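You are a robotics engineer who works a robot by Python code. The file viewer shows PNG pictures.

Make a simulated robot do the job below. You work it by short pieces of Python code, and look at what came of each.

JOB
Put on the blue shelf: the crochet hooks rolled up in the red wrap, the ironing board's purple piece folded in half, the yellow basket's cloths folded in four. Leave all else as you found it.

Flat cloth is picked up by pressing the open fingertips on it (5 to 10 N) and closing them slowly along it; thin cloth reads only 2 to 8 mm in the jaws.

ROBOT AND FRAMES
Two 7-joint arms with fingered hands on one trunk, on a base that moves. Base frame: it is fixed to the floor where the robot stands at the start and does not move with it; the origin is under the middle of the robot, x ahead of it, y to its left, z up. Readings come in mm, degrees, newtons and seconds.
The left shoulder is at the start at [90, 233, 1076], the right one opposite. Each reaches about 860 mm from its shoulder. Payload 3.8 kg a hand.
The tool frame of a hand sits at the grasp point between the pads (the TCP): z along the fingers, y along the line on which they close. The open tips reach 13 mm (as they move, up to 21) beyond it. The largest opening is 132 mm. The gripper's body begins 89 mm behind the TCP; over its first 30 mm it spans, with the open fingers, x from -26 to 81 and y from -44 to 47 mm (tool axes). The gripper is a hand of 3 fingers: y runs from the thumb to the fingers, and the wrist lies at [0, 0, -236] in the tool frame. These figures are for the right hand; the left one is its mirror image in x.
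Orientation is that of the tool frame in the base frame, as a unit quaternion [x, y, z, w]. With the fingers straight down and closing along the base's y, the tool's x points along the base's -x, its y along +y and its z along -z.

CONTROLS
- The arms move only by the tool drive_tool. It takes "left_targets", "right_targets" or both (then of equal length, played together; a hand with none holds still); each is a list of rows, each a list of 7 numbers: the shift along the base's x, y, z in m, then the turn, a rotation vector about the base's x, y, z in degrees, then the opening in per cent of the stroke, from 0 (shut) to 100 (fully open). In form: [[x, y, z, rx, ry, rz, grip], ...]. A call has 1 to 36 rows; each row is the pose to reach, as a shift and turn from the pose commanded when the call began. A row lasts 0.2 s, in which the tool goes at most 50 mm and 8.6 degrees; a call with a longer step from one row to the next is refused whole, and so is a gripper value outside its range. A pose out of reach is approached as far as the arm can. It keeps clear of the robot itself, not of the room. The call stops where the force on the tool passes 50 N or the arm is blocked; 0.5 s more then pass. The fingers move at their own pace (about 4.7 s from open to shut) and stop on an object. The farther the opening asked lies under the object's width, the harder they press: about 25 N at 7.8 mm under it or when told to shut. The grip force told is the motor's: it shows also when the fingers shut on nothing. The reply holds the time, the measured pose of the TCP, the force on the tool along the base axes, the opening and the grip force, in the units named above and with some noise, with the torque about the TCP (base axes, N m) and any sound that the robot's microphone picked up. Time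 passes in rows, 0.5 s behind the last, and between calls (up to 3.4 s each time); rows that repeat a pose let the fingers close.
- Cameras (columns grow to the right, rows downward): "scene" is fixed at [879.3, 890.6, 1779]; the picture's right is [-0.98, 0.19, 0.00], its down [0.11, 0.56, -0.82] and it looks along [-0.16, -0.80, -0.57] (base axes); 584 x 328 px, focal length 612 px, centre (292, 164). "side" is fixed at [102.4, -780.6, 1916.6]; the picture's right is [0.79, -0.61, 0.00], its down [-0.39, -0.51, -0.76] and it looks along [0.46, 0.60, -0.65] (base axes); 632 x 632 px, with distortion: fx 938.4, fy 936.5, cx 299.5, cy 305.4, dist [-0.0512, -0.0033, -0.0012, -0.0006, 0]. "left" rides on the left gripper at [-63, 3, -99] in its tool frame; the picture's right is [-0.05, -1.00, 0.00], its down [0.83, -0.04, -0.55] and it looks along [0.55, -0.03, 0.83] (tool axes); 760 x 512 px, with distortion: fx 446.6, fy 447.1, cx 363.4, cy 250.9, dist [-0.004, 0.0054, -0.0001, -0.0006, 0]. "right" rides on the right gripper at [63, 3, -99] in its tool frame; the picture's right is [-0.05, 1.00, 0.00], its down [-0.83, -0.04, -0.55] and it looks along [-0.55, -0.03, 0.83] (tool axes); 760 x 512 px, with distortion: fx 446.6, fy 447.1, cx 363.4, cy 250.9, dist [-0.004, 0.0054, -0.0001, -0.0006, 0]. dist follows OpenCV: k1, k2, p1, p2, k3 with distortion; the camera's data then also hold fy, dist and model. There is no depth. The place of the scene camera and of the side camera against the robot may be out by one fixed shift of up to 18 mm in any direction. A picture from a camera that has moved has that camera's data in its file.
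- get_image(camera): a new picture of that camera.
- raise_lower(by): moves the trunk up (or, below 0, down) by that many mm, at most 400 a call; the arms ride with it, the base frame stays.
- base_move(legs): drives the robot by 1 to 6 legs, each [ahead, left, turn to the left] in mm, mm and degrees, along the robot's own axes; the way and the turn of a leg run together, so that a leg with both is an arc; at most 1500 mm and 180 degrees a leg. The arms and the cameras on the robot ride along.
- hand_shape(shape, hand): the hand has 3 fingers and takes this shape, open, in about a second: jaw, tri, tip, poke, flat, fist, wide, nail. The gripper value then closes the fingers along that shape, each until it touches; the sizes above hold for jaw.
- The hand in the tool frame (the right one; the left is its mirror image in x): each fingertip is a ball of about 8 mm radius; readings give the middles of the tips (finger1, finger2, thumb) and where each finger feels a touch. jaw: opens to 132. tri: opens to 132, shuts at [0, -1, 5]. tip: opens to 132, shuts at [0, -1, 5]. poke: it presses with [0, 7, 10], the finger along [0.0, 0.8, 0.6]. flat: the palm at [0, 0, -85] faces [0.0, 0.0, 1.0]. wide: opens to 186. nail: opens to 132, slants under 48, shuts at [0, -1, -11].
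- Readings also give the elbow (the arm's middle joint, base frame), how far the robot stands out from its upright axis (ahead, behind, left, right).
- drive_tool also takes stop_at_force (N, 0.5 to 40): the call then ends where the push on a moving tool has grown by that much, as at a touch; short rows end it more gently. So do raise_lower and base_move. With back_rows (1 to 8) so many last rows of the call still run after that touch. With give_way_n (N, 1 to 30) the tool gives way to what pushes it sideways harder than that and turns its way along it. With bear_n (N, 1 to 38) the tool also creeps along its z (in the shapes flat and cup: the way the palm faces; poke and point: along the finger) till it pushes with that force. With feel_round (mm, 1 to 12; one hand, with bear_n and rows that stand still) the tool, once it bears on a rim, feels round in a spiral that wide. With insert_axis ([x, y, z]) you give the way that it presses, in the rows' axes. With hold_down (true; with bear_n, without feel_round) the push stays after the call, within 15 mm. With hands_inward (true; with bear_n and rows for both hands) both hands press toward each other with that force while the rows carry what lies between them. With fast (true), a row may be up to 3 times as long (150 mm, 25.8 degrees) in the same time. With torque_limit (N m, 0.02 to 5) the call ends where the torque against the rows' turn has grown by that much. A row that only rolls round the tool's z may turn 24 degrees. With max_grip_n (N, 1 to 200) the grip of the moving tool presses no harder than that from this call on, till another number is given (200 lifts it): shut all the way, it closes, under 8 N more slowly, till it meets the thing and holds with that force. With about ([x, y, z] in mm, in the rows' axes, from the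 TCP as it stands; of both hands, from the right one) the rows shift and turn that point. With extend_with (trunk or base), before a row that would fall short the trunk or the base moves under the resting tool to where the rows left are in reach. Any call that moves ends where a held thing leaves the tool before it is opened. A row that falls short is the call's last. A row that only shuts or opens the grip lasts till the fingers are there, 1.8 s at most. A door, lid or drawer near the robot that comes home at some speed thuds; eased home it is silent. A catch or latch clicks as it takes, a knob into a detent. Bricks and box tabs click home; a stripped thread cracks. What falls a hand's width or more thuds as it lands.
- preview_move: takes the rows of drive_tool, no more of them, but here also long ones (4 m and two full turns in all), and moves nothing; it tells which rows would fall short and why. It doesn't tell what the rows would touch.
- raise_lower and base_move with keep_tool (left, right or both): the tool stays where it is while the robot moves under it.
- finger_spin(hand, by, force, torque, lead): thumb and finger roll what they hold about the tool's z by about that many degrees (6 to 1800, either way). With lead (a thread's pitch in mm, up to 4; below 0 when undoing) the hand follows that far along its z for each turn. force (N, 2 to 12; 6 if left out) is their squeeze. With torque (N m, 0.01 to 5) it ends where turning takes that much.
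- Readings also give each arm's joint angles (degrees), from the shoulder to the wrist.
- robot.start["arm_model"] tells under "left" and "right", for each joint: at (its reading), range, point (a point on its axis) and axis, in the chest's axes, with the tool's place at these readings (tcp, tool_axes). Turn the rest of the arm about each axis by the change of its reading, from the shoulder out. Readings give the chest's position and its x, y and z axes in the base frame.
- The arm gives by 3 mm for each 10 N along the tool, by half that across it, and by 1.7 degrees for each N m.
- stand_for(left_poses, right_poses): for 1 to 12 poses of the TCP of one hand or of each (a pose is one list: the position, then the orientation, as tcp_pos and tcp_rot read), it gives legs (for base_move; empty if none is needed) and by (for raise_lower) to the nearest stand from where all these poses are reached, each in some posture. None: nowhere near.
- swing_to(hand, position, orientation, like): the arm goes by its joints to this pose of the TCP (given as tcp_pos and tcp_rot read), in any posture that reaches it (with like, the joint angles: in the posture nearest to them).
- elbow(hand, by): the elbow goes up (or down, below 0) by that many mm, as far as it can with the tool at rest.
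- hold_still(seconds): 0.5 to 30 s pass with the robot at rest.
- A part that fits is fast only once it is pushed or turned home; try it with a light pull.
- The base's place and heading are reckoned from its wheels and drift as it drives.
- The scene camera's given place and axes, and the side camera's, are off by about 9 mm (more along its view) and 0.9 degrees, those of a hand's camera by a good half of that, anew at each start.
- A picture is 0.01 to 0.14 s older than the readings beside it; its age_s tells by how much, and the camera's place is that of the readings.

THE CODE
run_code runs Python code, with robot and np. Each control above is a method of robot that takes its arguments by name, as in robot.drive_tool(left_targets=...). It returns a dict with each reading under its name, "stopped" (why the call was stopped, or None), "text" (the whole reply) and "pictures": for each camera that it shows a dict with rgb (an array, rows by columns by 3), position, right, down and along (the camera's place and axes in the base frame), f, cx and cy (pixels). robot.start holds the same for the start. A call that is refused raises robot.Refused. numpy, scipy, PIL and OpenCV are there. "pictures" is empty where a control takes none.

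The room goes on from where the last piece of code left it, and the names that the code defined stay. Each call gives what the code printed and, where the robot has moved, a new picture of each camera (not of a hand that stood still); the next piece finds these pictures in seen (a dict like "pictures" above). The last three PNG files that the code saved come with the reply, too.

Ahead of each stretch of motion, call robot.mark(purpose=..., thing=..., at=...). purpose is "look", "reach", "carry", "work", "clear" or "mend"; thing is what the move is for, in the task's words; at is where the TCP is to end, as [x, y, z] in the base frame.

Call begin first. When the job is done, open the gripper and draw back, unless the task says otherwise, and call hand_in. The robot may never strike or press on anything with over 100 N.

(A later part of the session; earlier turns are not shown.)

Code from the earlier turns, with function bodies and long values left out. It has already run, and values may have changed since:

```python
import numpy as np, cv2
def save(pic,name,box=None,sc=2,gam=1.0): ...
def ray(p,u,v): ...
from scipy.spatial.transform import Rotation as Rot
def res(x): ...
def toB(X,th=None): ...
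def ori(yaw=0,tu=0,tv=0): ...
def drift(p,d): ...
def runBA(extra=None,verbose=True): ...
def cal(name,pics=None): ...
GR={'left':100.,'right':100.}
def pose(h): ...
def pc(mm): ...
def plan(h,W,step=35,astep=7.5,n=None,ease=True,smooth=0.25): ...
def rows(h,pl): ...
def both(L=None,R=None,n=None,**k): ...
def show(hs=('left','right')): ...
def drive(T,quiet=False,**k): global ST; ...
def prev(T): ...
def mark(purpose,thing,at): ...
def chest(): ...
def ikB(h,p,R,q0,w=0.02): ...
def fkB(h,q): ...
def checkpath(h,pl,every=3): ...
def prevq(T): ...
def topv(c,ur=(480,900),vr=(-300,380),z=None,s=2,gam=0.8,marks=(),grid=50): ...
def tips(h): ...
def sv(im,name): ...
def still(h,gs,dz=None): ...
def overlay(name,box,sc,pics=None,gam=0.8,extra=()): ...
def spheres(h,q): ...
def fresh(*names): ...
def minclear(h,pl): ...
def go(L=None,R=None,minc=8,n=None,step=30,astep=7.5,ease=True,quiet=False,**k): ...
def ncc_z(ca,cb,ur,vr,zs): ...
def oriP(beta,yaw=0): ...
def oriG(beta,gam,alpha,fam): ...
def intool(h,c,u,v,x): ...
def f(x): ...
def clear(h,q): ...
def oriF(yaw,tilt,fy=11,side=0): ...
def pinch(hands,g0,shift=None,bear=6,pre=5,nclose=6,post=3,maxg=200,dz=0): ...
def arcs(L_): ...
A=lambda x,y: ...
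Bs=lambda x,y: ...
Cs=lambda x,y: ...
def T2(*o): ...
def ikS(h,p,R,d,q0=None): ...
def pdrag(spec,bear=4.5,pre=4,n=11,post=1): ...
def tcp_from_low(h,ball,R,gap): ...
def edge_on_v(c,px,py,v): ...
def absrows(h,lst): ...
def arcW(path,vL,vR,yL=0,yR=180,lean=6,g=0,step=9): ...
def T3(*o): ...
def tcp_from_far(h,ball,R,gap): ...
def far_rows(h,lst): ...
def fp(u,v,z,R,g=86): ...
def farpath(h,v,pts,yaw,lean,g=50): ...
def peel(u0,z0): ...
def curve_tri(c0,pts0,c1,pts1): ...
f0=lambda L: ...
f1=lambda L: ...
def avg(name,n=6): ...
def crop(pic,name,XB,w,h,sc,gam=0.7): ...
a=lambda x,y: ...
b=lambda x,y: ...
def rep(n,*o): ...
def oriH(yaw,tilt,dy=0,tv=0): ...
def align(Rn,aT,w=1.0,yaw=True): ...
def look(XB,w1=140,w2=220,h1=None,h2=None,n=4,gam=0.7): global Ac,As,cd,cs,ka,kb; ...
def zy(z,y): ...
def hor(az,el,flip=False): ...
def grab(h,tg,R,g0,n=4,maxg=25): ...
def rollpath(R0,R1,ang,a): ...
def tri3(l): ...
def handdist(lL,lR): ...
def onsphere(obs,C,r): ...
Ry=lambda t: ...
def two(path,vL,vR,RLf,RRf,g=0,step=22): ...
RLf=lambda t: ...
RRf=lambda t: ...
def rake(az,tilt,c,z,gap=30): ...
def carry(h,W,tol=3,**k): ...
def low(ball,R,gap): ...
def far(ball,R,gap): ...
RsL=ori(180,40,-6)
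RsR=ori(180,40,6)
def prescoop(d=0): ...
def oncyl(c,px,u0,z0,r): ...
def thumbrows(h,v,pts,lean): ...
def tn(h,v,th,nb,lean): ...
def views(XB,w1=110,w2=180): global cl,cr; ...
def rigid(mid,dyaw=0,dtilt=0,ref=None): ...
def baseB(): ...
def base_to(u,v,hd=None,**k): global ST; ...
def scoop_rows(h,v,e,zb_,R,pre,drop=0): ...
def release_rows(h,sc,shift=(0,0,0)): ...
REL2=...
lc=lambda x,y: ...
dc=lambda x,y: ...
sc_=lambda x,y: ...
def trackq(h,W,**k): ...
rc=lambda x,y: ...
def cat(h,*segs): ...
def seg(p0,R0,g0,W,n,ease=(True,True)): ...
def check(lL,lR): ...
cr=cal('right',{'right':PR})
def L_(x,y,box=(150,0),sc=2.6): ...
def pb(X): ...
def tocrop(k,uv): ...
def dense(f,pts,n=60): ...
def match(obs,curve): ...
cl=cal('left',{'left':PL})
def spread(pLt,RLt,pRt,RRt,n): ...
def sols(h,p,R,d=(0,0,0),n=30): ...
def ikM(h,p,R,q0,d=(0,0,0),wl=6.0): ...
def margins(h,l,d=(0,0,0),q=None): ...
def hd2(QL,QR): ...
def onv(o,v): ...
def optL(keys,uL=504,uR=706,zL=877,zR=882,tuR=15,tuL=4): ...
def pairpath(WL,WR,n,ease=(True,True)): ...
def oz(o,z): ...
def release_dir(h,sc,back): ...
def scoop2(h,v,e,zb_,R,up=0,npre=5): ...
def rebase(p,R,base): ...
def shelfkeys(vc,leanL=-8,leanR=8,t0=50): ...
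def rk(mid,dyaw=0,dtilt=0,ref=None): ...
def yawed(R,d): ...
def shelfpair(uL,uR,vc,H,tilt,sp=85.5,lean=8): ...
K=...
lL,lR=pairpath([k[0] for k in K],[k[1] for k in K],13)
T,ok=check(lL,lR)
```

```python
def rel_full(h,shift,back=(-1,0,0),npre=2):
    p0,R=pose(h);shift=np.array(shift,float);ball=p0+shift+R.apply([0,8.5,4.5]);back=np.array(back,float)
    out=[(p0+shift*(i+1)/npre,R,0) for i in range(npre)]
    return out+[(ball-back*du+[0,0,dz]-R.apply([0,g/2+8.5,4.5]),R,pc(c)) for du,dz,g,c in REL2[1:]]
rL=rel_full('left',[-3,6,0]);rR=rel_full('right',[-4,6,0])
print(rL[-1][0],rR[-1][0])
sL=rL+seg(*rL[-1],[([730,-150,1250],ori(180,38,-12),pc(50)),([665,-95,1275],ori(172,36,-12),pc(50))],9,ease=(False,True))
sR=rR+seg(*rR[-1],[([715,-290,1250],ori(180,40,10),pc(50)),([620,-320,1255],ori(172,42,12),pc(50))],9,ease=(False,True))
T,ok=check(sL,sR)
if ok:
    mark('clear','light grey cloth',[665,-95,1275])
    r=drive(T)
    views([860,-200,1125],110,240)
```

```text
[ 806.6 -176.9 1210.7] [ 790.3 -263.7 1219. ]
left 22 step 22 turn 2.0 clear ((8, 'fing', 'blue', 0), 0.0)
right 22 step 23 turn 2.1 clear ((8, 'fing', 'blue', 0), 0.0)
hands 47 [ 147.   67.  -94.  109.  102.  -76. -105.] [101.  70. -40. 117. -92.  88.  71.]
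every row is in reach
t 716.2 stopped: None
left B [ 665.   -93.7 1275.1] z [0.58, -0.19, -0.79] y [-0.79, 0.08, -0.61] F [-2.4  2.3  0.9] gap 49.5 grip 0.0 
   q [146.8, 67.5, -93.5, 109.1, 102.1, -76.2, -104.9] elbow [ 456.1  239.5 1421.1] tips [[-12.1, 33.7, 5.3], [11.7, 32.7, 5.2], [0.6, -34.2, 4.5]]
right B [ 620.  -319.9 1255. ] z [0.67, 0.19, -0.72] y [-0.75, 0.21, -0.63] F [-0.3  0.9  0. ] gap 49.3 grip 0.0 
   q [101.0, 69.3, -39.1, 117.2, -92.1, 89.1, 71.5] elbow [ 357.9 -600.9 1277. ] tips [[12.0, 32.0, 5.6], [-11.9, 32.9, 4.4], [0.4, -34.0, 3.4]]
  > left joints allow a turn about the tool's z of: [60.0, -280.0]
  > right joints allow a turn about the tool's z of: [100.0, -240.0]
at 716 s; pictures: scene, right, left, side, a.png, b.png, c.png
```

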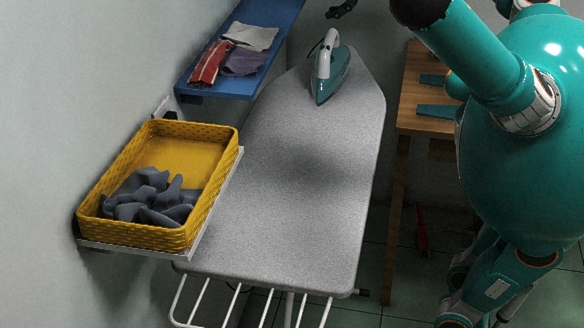

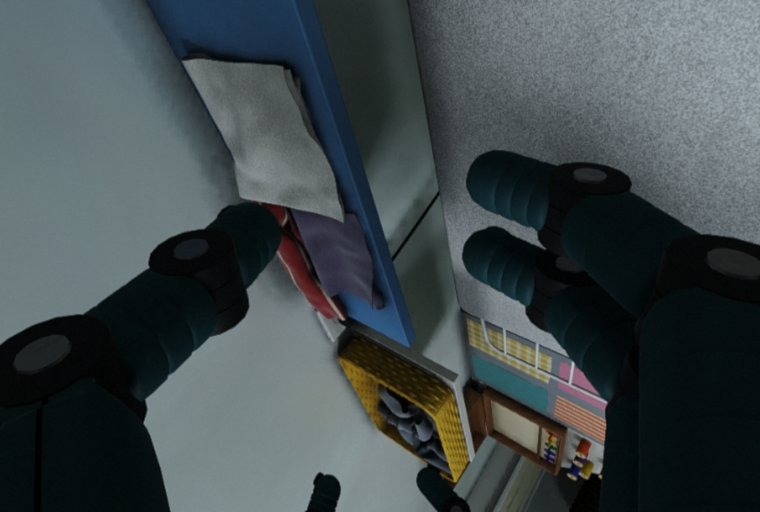

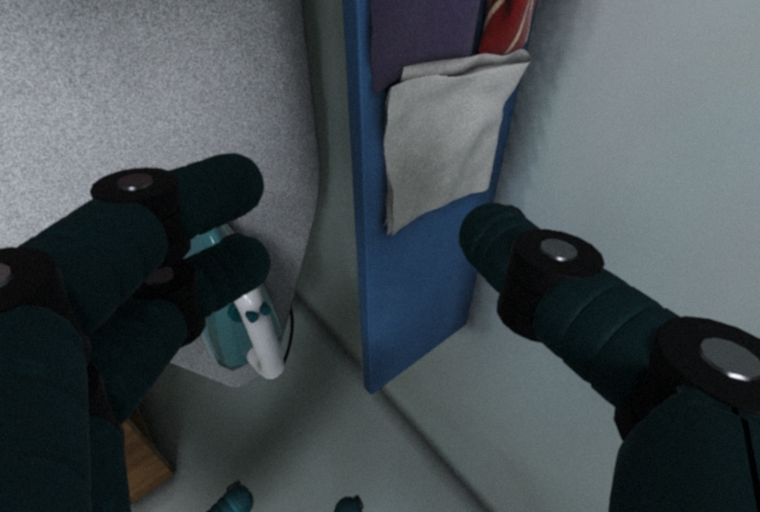

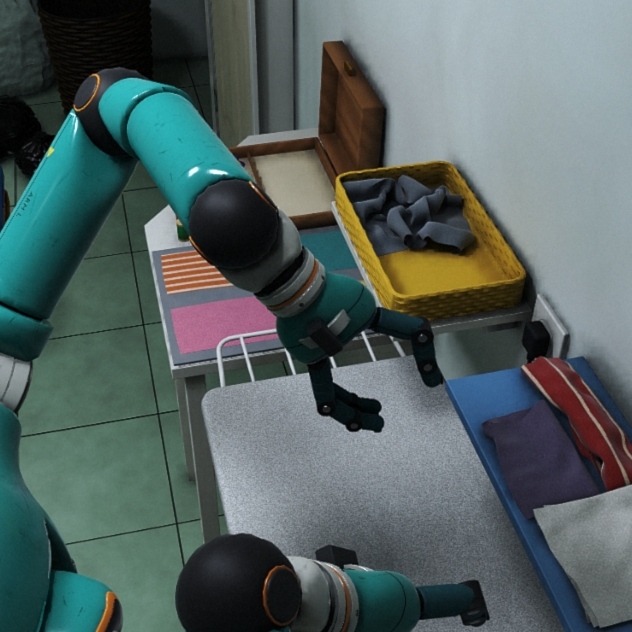

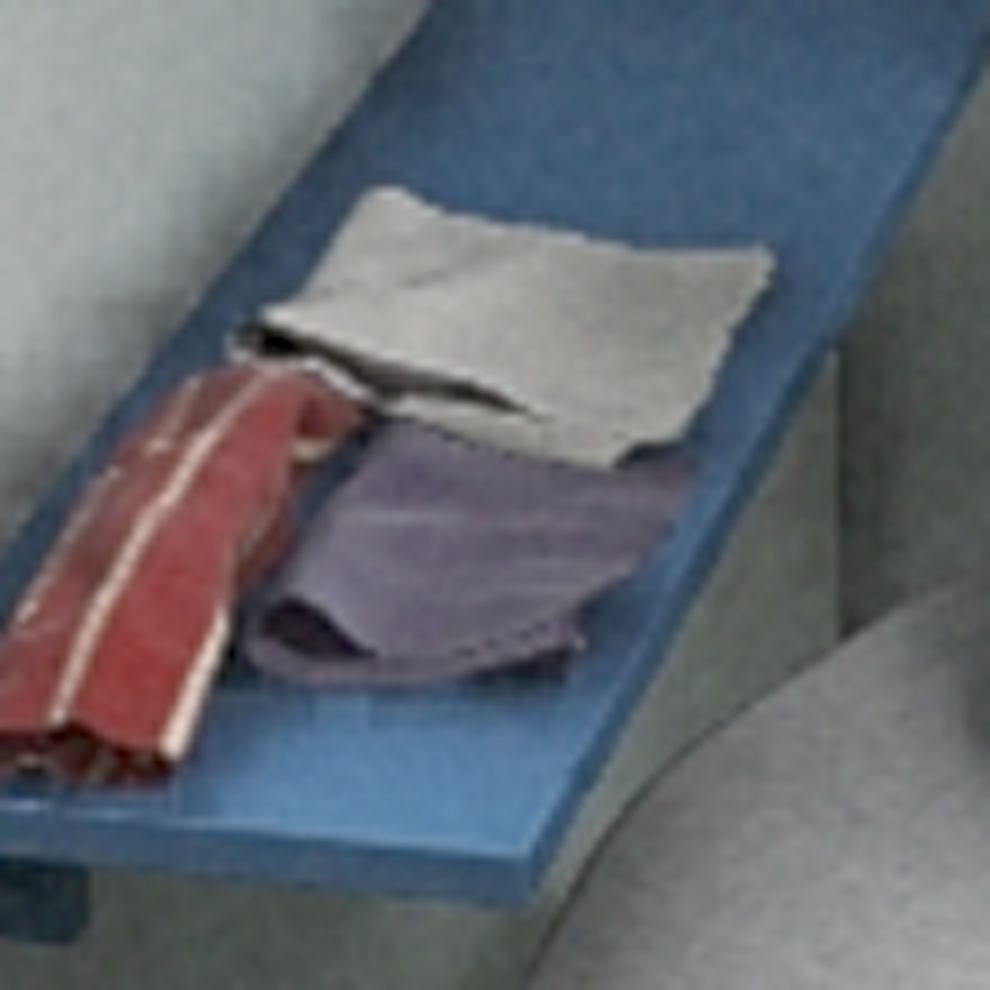

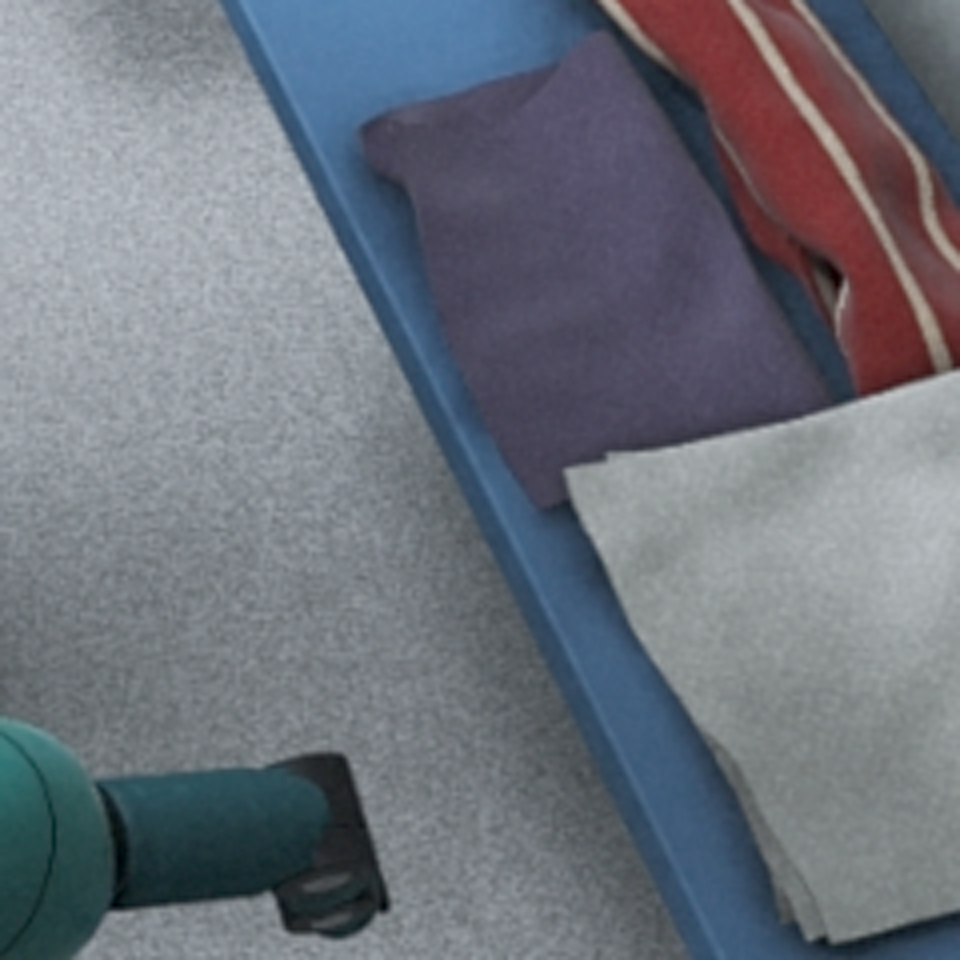

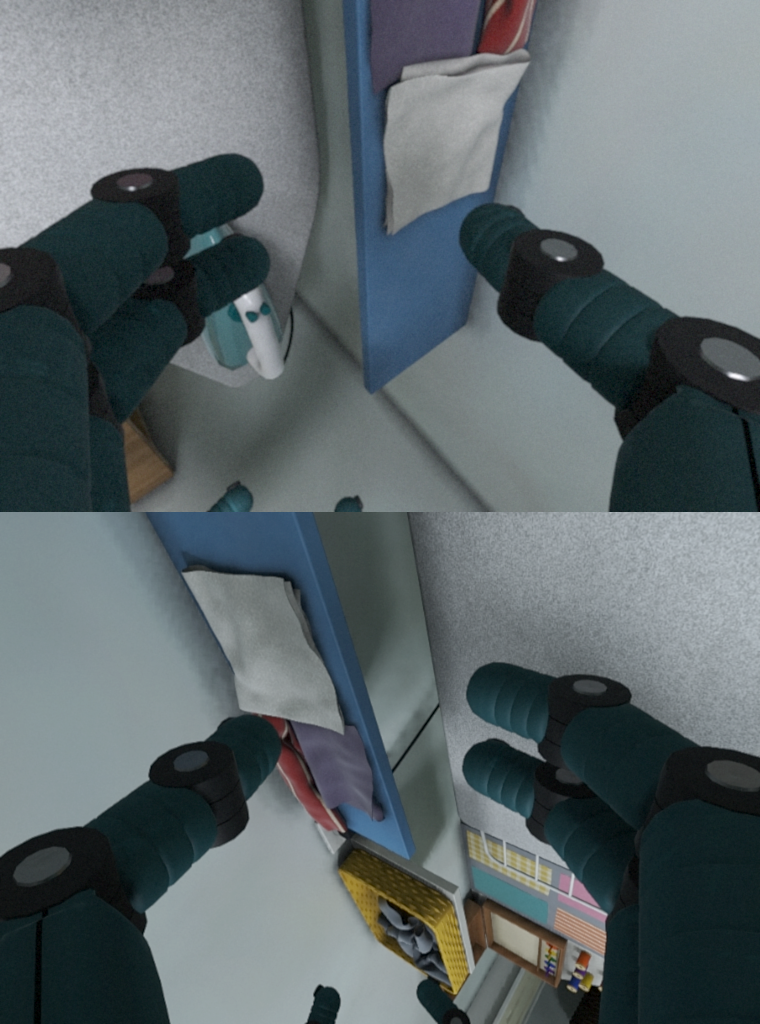

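```python
PL=avg('left',6);cl=cal('left',{'left':PL});PR=avg('right',6);cr=cal('right',{'right':PR})
save(PL,'c.png',box=(350,10,560,250),sc=4.5,gam=0.7)
save(PR,'d.png',box=(170,40,400,330),sc=4,gam=0.7)
look([880,-170,1130],w1=60,w2=200,n=8)
import os;os.remove('b.png')
```

```text
at 716 s; pictures: c.png, d.png, a.png
```

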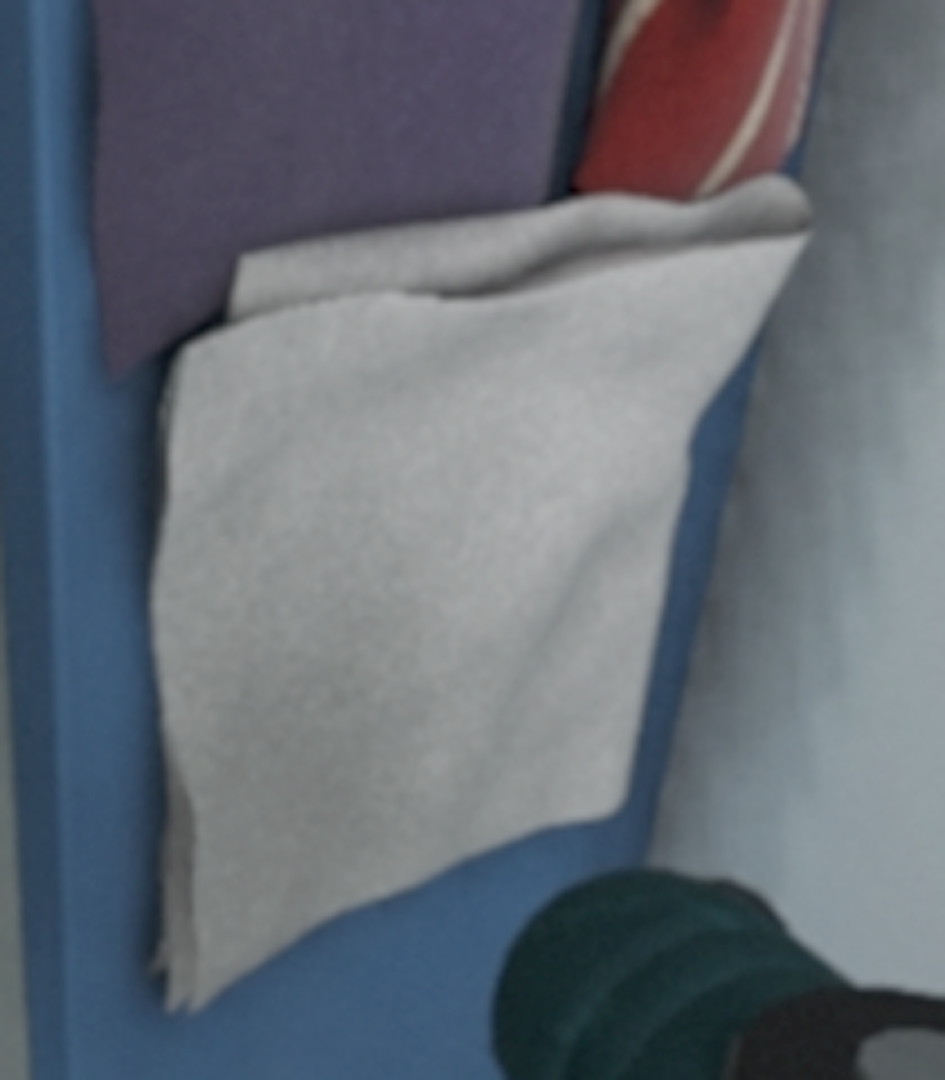

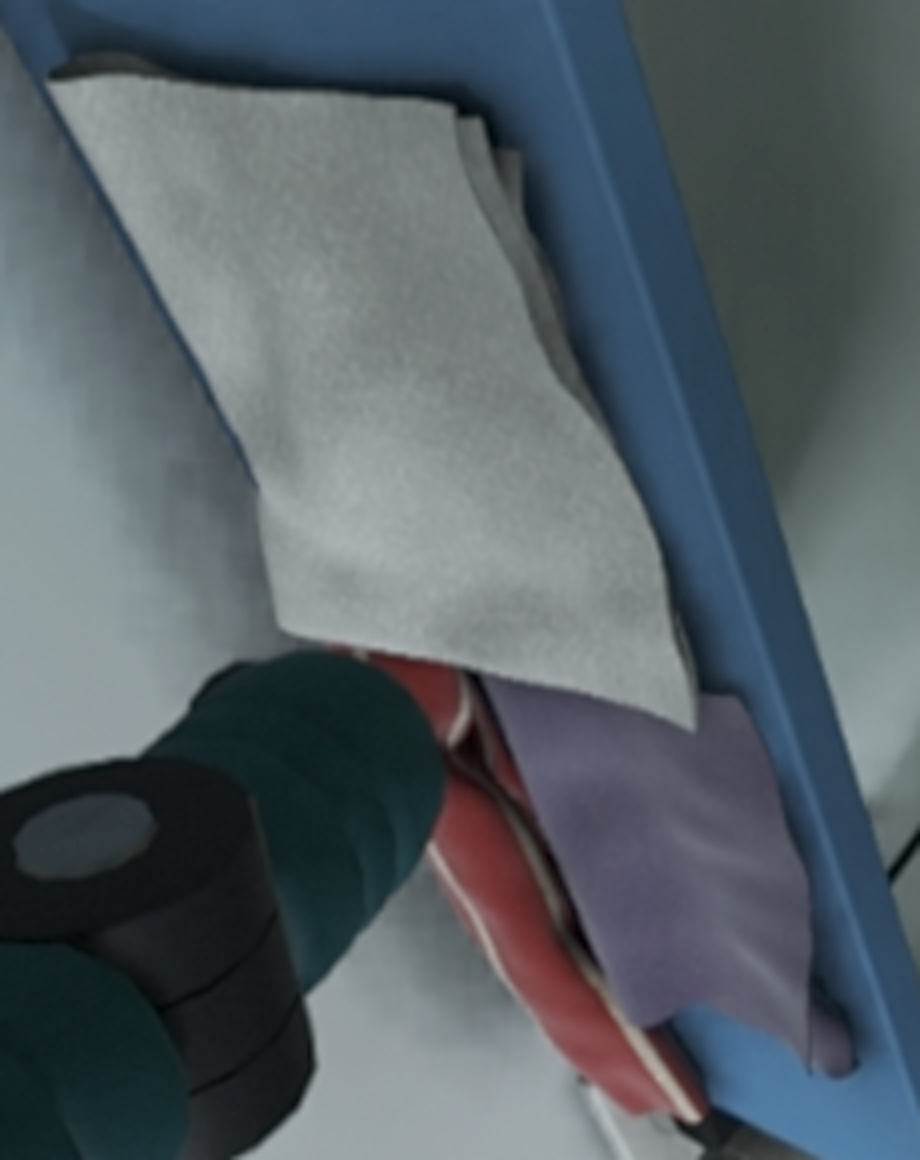

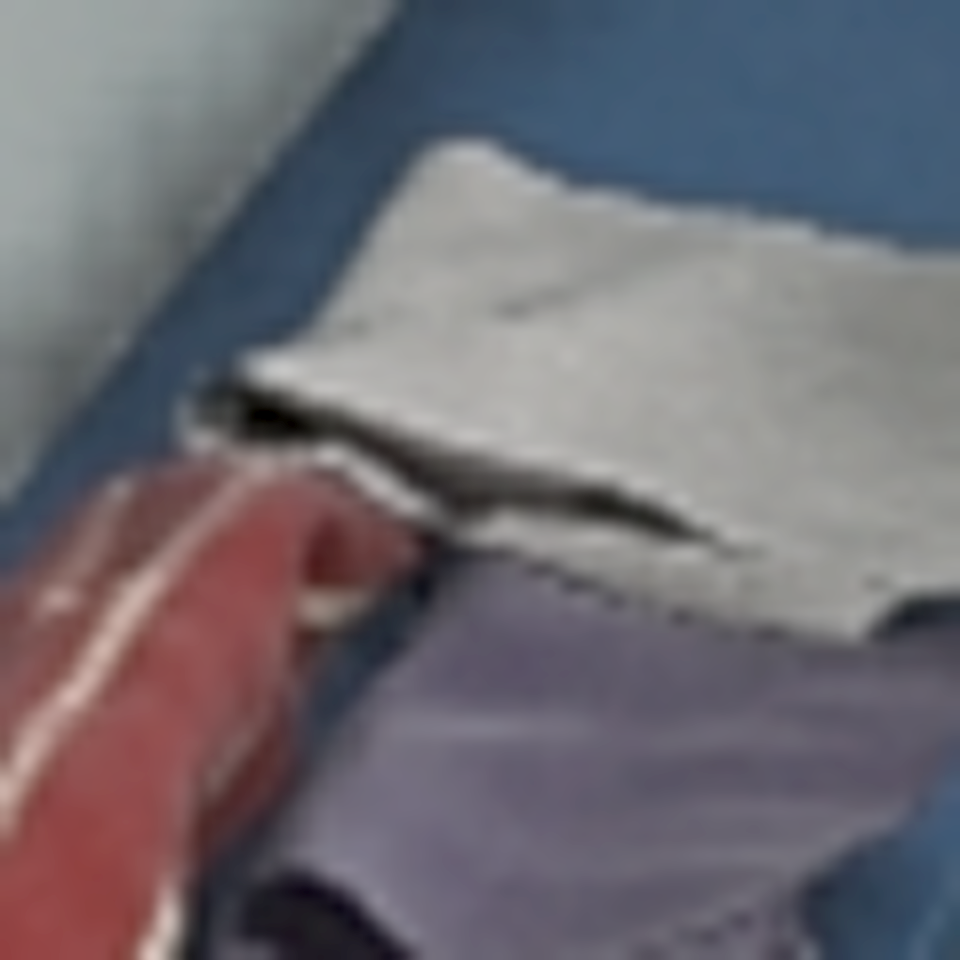

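```python
Lq=lambda x,y:(cl,350+(x+.5)/4.5-.5,10+(y+.5)/4.5-.5);Rq=lambda x,y:(cr,170+(x+.5)/4-.5,40+(y+.5)/4-.5)
print('front right top',T3(Lq(200,1010),Rq(455,105)),'2nd',T3(Lq(172,1010),Rq(482,118)),'low',T3(Lq(152,972),Rq(520,152)))
print('front left top',T3(Lq(183,348),Rq(696,732)))
print('back right',T3(Lq(622,812),Rq(50,80)),'back left',T3(Lq(810,232),Rq(282,630)),T3(Lq(810,232),a(245,362)))
print('purple fr corner',T3(Lq(112,382),Rq(738,697)))
print('lower left front corner',T3(Lq(242,255),a(865,640)),'lower left on roll',T3(Lq(600,195),a(335,455)),T3(Lq(780,178),a(190,440)))
```

```text
front right top (array([ 807.6, -285.5, 1125.2]), [3.4, 3.4]) 2nd (array([ 802. , -283.2, 1124.3]), [4.0, 4.0]) low (array([ 800.4, -275.1, 1120.3]), [4.1, 4.1])
front left top (array([ 798.9, -145.9, 1131.3]), [5.2, 5.2])
back right (array([ 922.3, -288.2, 1134.4]), [5.1, 5.1]) back left (array([ 918.9, -156. , 1151.9]), [6.4, 6.4]) (array([ 910.4, -152.3, 1153.6]), [3.2, 3.2])
purple fr corner (array([ 791.7, -151.6, 1123. ]), [4.8, 4.8])
lower left front corner (array([ 809.5, -136. , 1126.4]), [1.7, 1.7]) lower left on roll (array([ 891.7, -149. , 1134.5]), [10.9, 10.9]) (array([ 919. , -149.7, 1140.7]), [3.8, 3.8])
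at 716 s; pictures: none, as the robot has not moved
```

```python
Rp=ori(180,52,0);Pp=np.array([857,-240,1123+14.])
tp=Pp-Rp.apply([0,7,10]);print(tp,Rp.apply([0,.8,.6]).round(2))
W=[(tp+[-60,-18,62],Rp,None),(tp+[-8,-2,25],Rp,None),(tp,Rp,None,12)]
print(trackq('right',W)[0][-1],minclear('right',plan('right',W)))
mark('reach','light grey cloth',tp)
ST=dict(robot.hand_shape(shape='poke',hand='right'));show(['right'])
P=fresh('right','side');cr=cal('right',P);save(P['side'],'a.png',box=(250,450,632,632),sc=3)
```

```text
[ 853.4 -240.  1148.7] [-0.  0. -1.]
[ 103.   37.  -63.   80. -128.   72.   58.] ((-6, 'fing', 'blue', 10), 0.0)
t 717.8 stopped: None
right B [ 619.8 -319.8 1255.1] z [0.67, 0.19, -0.72] y [-0.75, 0.21, -0.63] F [-0.2  1.   0. ] gap 0.0 grip 0.0 
   q [100.9, 69.3, -39.1, 117.2, -92.1, 89.1, 71.5] elbow [ 357.9 -600.9 1277. ] tips [[11.9, 17.1, -19.0], [-12.4, 18.5, -18.4], [0.4, 26.2, -14.9]]
at 718 s; pictures: scene, right, side, a.png
```

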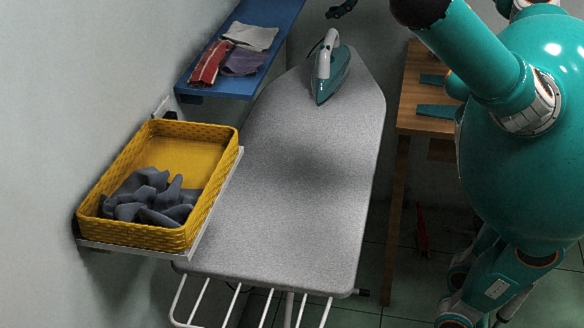

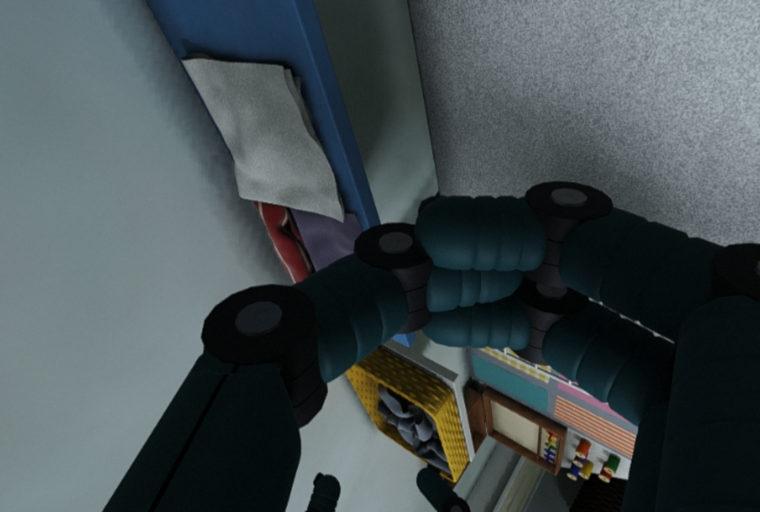

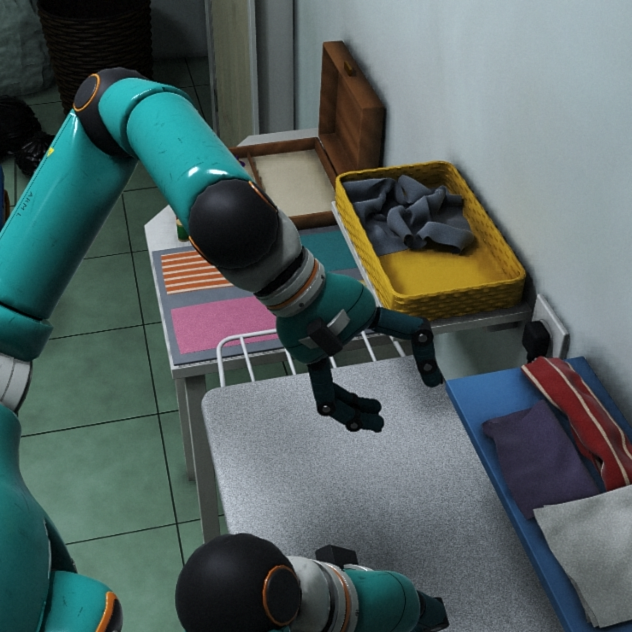

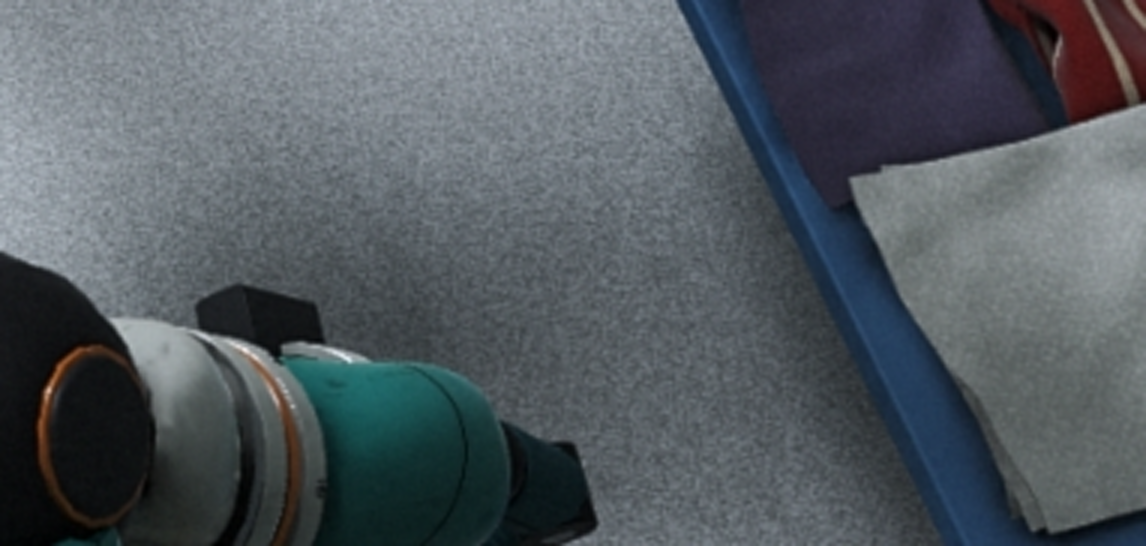

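```python
print(ST['text'])
r=robot.get_image(camera='right');print({k:v for k,v in r.items() if k!='pictures'})
save(r['pictures']['right'],'a.png',sc=1,gam=0.6)
```

```text
time_s: 717.8
left_tcp_pos: [571.2, -353.1, 1275.2]
left_tcp_rot: [-0.46, 0.826, -0.307, 0.106]
left_contact_force: [-1.3, 3.1, 0.9]
left_wrist_torque: [-0.35, -0.09, -0.16]
left_finger_gap: 49.5
left_grip_force: 0.0
left_shape: jaw
left_fingertips: [[-12.1, 33.7, 5.3], [11.7, 32.7, 5.2], [0.6, -34.2, 4.5]]
left_joint angles: [146.8, 67.5, -93.5, 109.1, 102.1, -76.2, -104.9]
left_elbow: [513.9, 36.0, 1421.1]
right_tcp_pos: [439.0, -542.0, 1255.1]
right_tcp_rot: [-0.451, 0.811, -0.225, 0.297]
right_contact_force: [0.2, 1.0, 0.0]
right_wrist_torque: [-0.09, 0.07, -0.14]
right_finger_gap: 0.0
right_grip_force: 0.0
right_shape: poke
right_fingertips: [[11.9, 17.1, -19.0], [-12.4, 18.5, -18.4], [0.4, 26.2, -14.9]]
right_joint angles: [100.9, 69.3, -39.1, 117.2, -92.1, 89.1, 71.5]
right_elbow: [86.2, -694.1, 1277.0]
trunk travel left (down, up): [-467.0, 15.0]
robot x, y, heading: [123.2, -169.6, -34.5]
stands out: [510.0, 280.0, 460.0, 520.0]
chest position: [117.9, -170.9, 1171.6]
chest axes: [[0.8094, -0.555, -0.192], [0.5655, 0.8247, 0.0], [0.1583, -0.1086, 0.9814]]
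{'stopped': None, 'text': 'taken', 'taken': ''}
at 718 s; pictures: a.png
```

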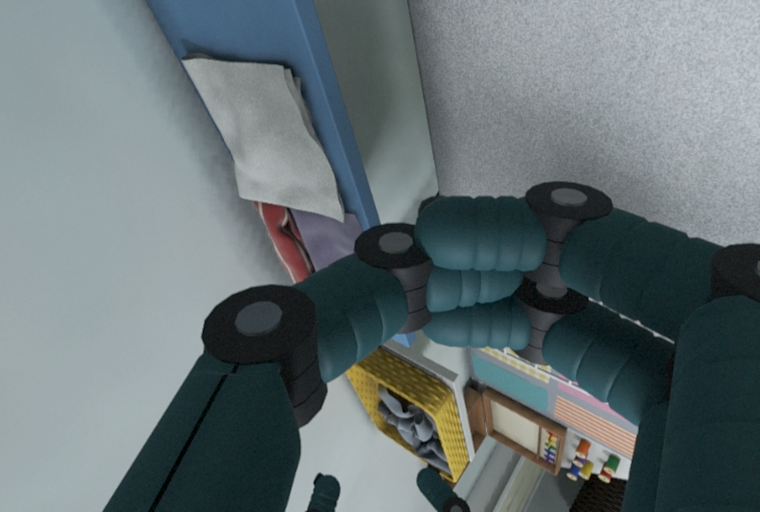

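```python
GR['right']=100
W=[(tp+[-70,-22,66],Rp,100),(tp+[-6,-2,26],Rp,100)]
go(R=W,step=26)
views([860,-230,1130],110,200)
```

```text
right clear (20, 'fing', 'blue', 11) ikerr 0.0
t 720.7 stopped: None
right B [ 847.1 -241.9 1174.4] z [0.79, -0.0, -0.62] y [-0.62, 0.0, -0.79] F [-0.4  1.4  0.1] gap 0.0 grip 0.1 
   q [104.4, 37.1, -61.1, 79.4, -126.4, 74.5, 55.8] elbow [ 475.4 -460.9 1241. ] tips [[11.8, 19.0, -21.7], [-12.1, 20.5, -21.9], [-0.2, 25.4, -20.5]]
  > right joints allow a turn about the tool's z of: [140.0, -240.0]
at 721 s; pictures: scene, right, side, a.png, b.png, c.png
```

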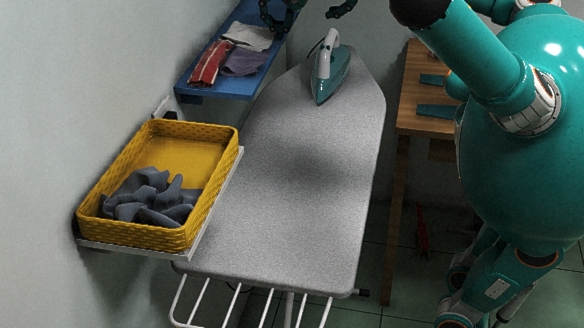

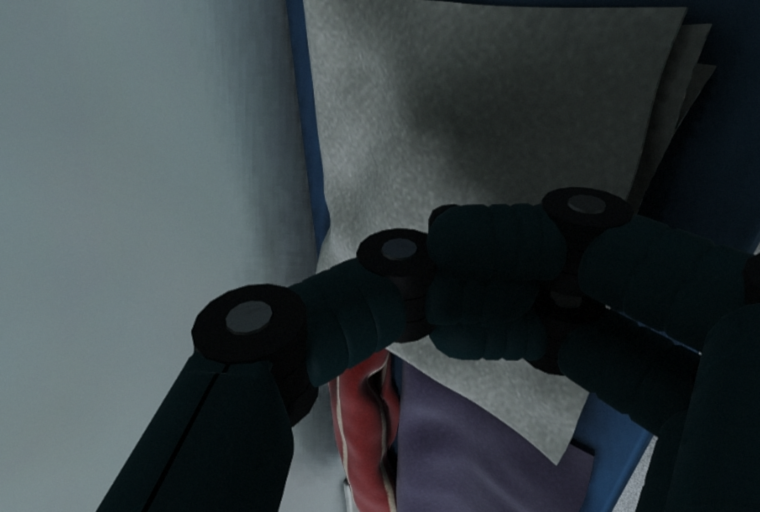

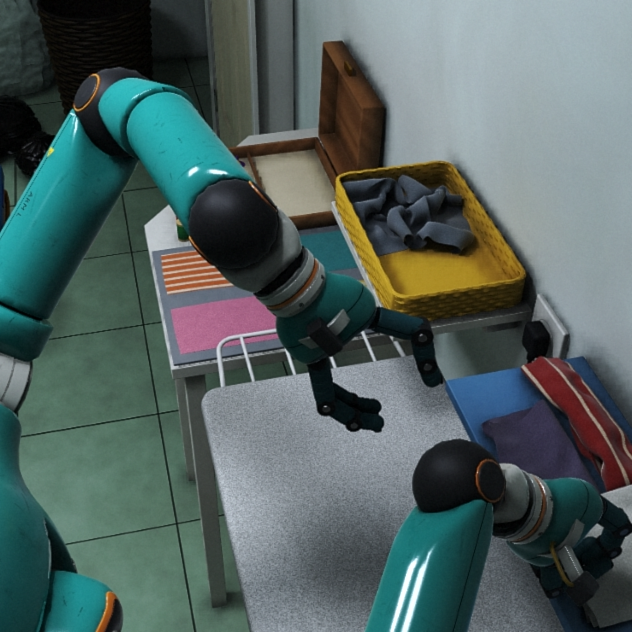

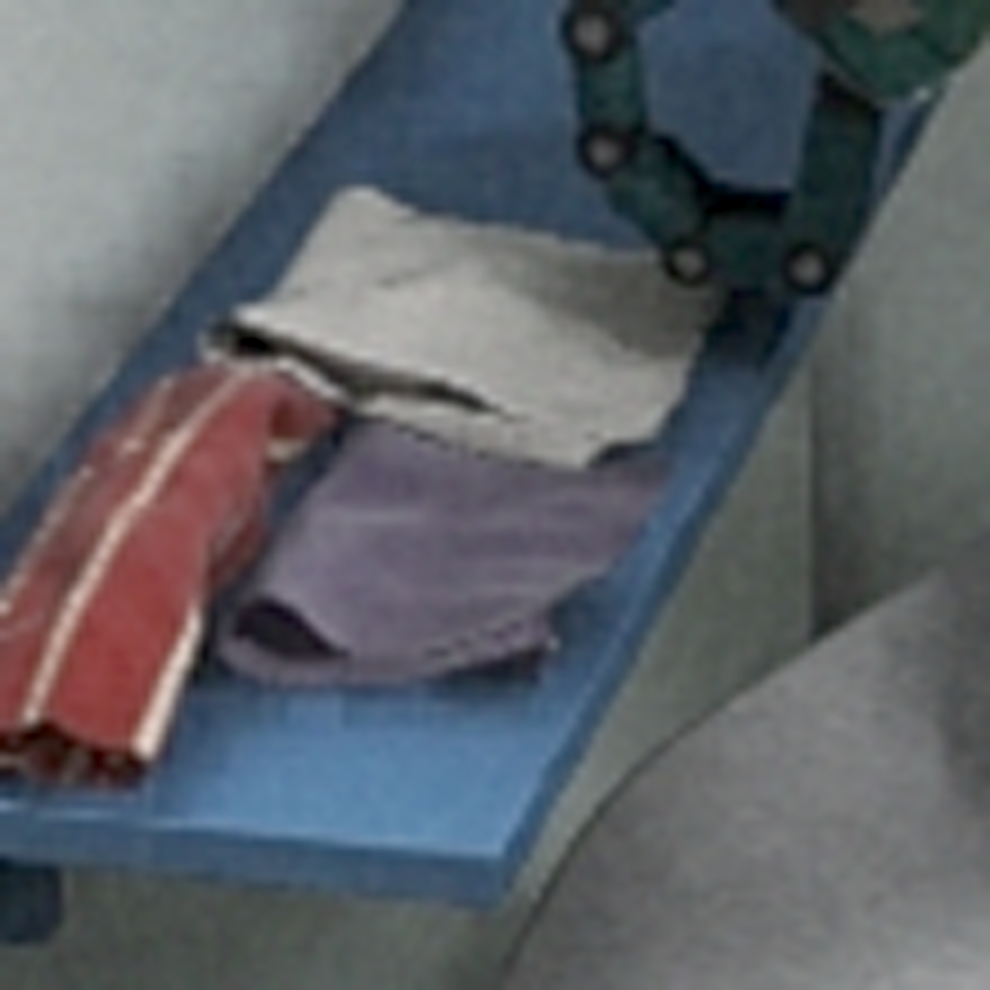

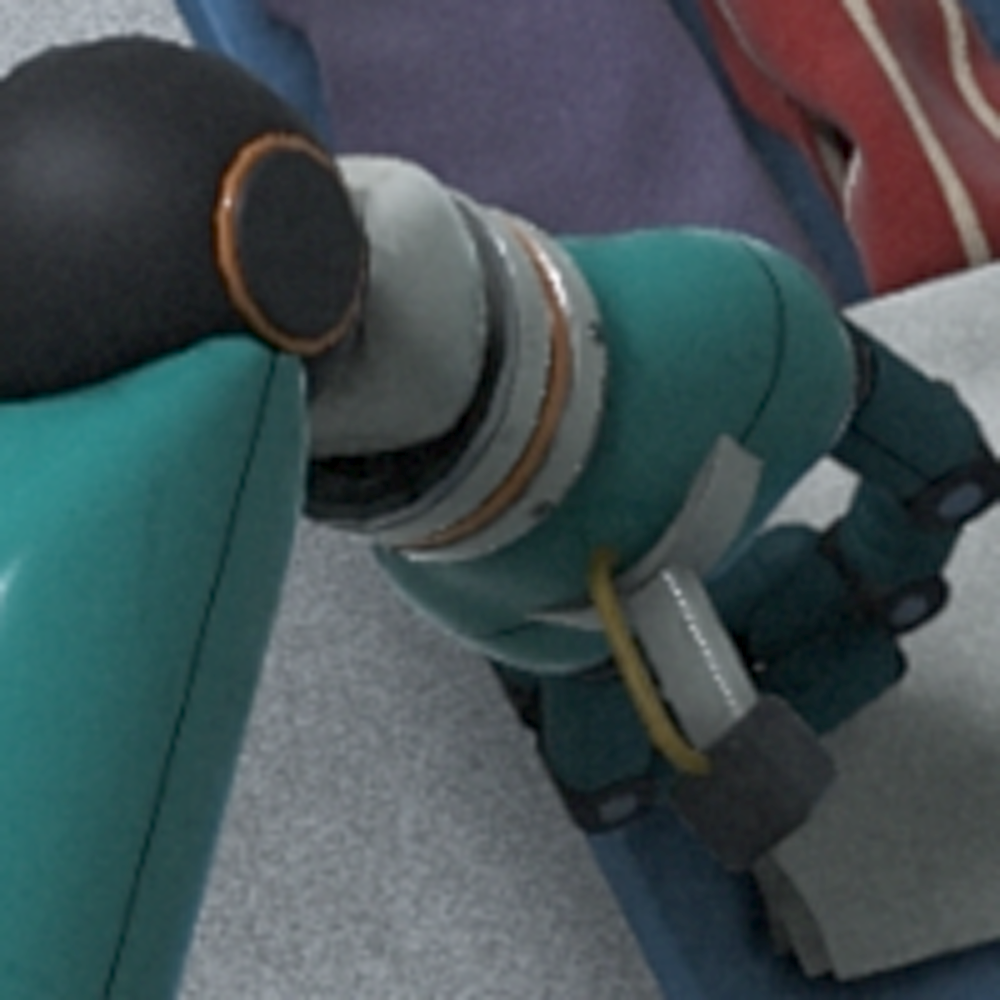

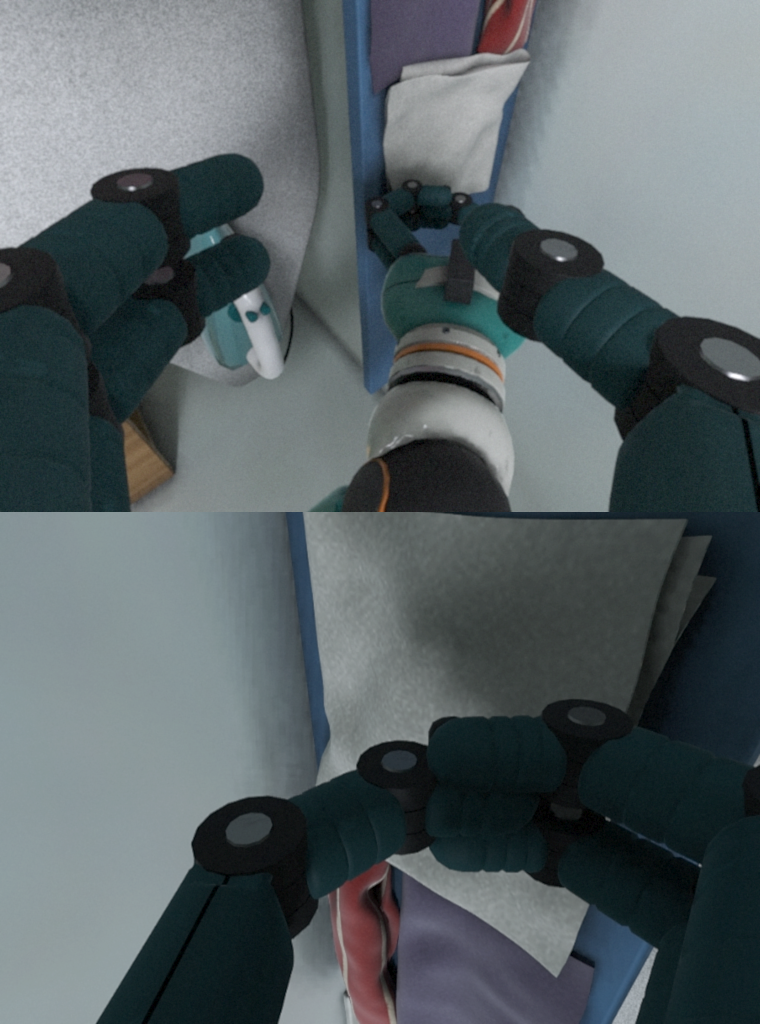

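```python
pR,RR_=pose('right')
def ontool(o,h,x):
    p,R=pose(h);o_,r_=ray(*o);o_=R.inv().apply(toB(o_)-p);r_=R.inv().apply(toB(r_));return (o_+r_*(x-o_[0])/r_[0]).round(1)
for x in(20,23): print(x,ontool((cr,586,204),'right',x),ontool((cr,398,247),'right',x-12),ontool((cr,248,316),'right',x-12))
for px,pl in(((690,262),(413,186)),((812,268),(376,204))):
    X=T3(a(*px),(cl,*pl));print(X,RR_.inv().apply(X[0]-pR).round(1))
    o_,r_=ray(*a(*px));print(ontool(a(*px),'right',-22))
```

```text
20 [ 20.   40.1 -27.8] [  8.    6.4 -20.7] [  8.  -21.5 -40. ]
23 [ 23.   37.2 -33.1] [ 11.    6.1 -25.2] [ 11.  -20.2 -43.4]
(array([ 798.4, -211.8, 1154. ]), [2.0, 2.0]) [-30.   46.2 -25.7]
[-22.   45.6 -22. ]
(array([ 762.6, -208.2, 1156.8]), [2.4, 2.4]) [-33.5  66.2 -55.6]
[-22.   66.1 -50.2]
at 721 s; pictures: none, as the robot has not moved
```

```python
Rk=ori(180,39,0);tk=np.array([852,-238,1123+10+9.])-Rk.apply([0,41,-27]);print(tk)
mark('reach','light grey cloth',tk)
go(R=[(tk+[-6,0,17],Rk,100),(tk,Rk,100,8)],step=14,minc=-25,quiet=True);show(['right'])
P0=fresh('right','left','side')
mark('work','light grey cloth',tk+[0,-20,-5])
r=pdrag({'right':([0,-10,0],0,100,100)},bear=3,pre=5,n=4,post=0)
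P1=fresh('right','left','side')
sv(np.concatenate([(255*(np.concatenate([P[k]['rgb'][y0:y1,x0:x1] for P in(P0,P1)],1)/255.)**0.7).astype(np.uint8) for k,(x0,y0,x1,y1) in(('left',(340,20,560,250)),('side',(412,460,632,632)))],0).repeat(3,0).repeat(3,1),'a.png')
sv((255*(np.concatenate([P0['right']['rgb'],P1['right']['rgb']],0)/255.)**0.6).astype(np.uint8),'b.png')
```

```text
[ 900.9 -238.  1146.8]
t 722.8 stopped: None
right B [ 901.5 -238.  1147.1] z [0.63, 0.0, -0.78] y [-0.78, -0.0, -0.63] F [-0.3  1.   0.1] gap 0.0 grip 0.2 
   q [110.8, 20.5, -60.2, 38.7, -114.0, 72.3, 31.4] elbow [ 493.2 -362.2 1252.1] tips [[11.8, 19.0, -21.7], [-12.1, 20.5, -21.9], [0.0, 27.2, -19.9]]
  > right joints allow a turn about the tool's z of: [140.0, -200.0]
t 725.1 stopped: None
right B [ 899.2 -247.4 1143. ] z [0.63, 0.01, -0.78] y [-0.78, -0.0, -0.63] F [-0.2  2.   3.2] gap 0.0 grip 0.0 
   q [109.6, 22.5, -60.2, 41.6, -114.0, 72.6, 32.1] elbow [ 492.6 -375.7 1248.1] tips [[12.0, 17.1, -20.5], [-11.9, 18.2, -19.5], [-0.7, 26.2, -16.3]]
  > right joints allow a turn about the tool's z of: [140.0, -200.0]
at 725 s; pictures: scene, right, side, a.png, b.png
```

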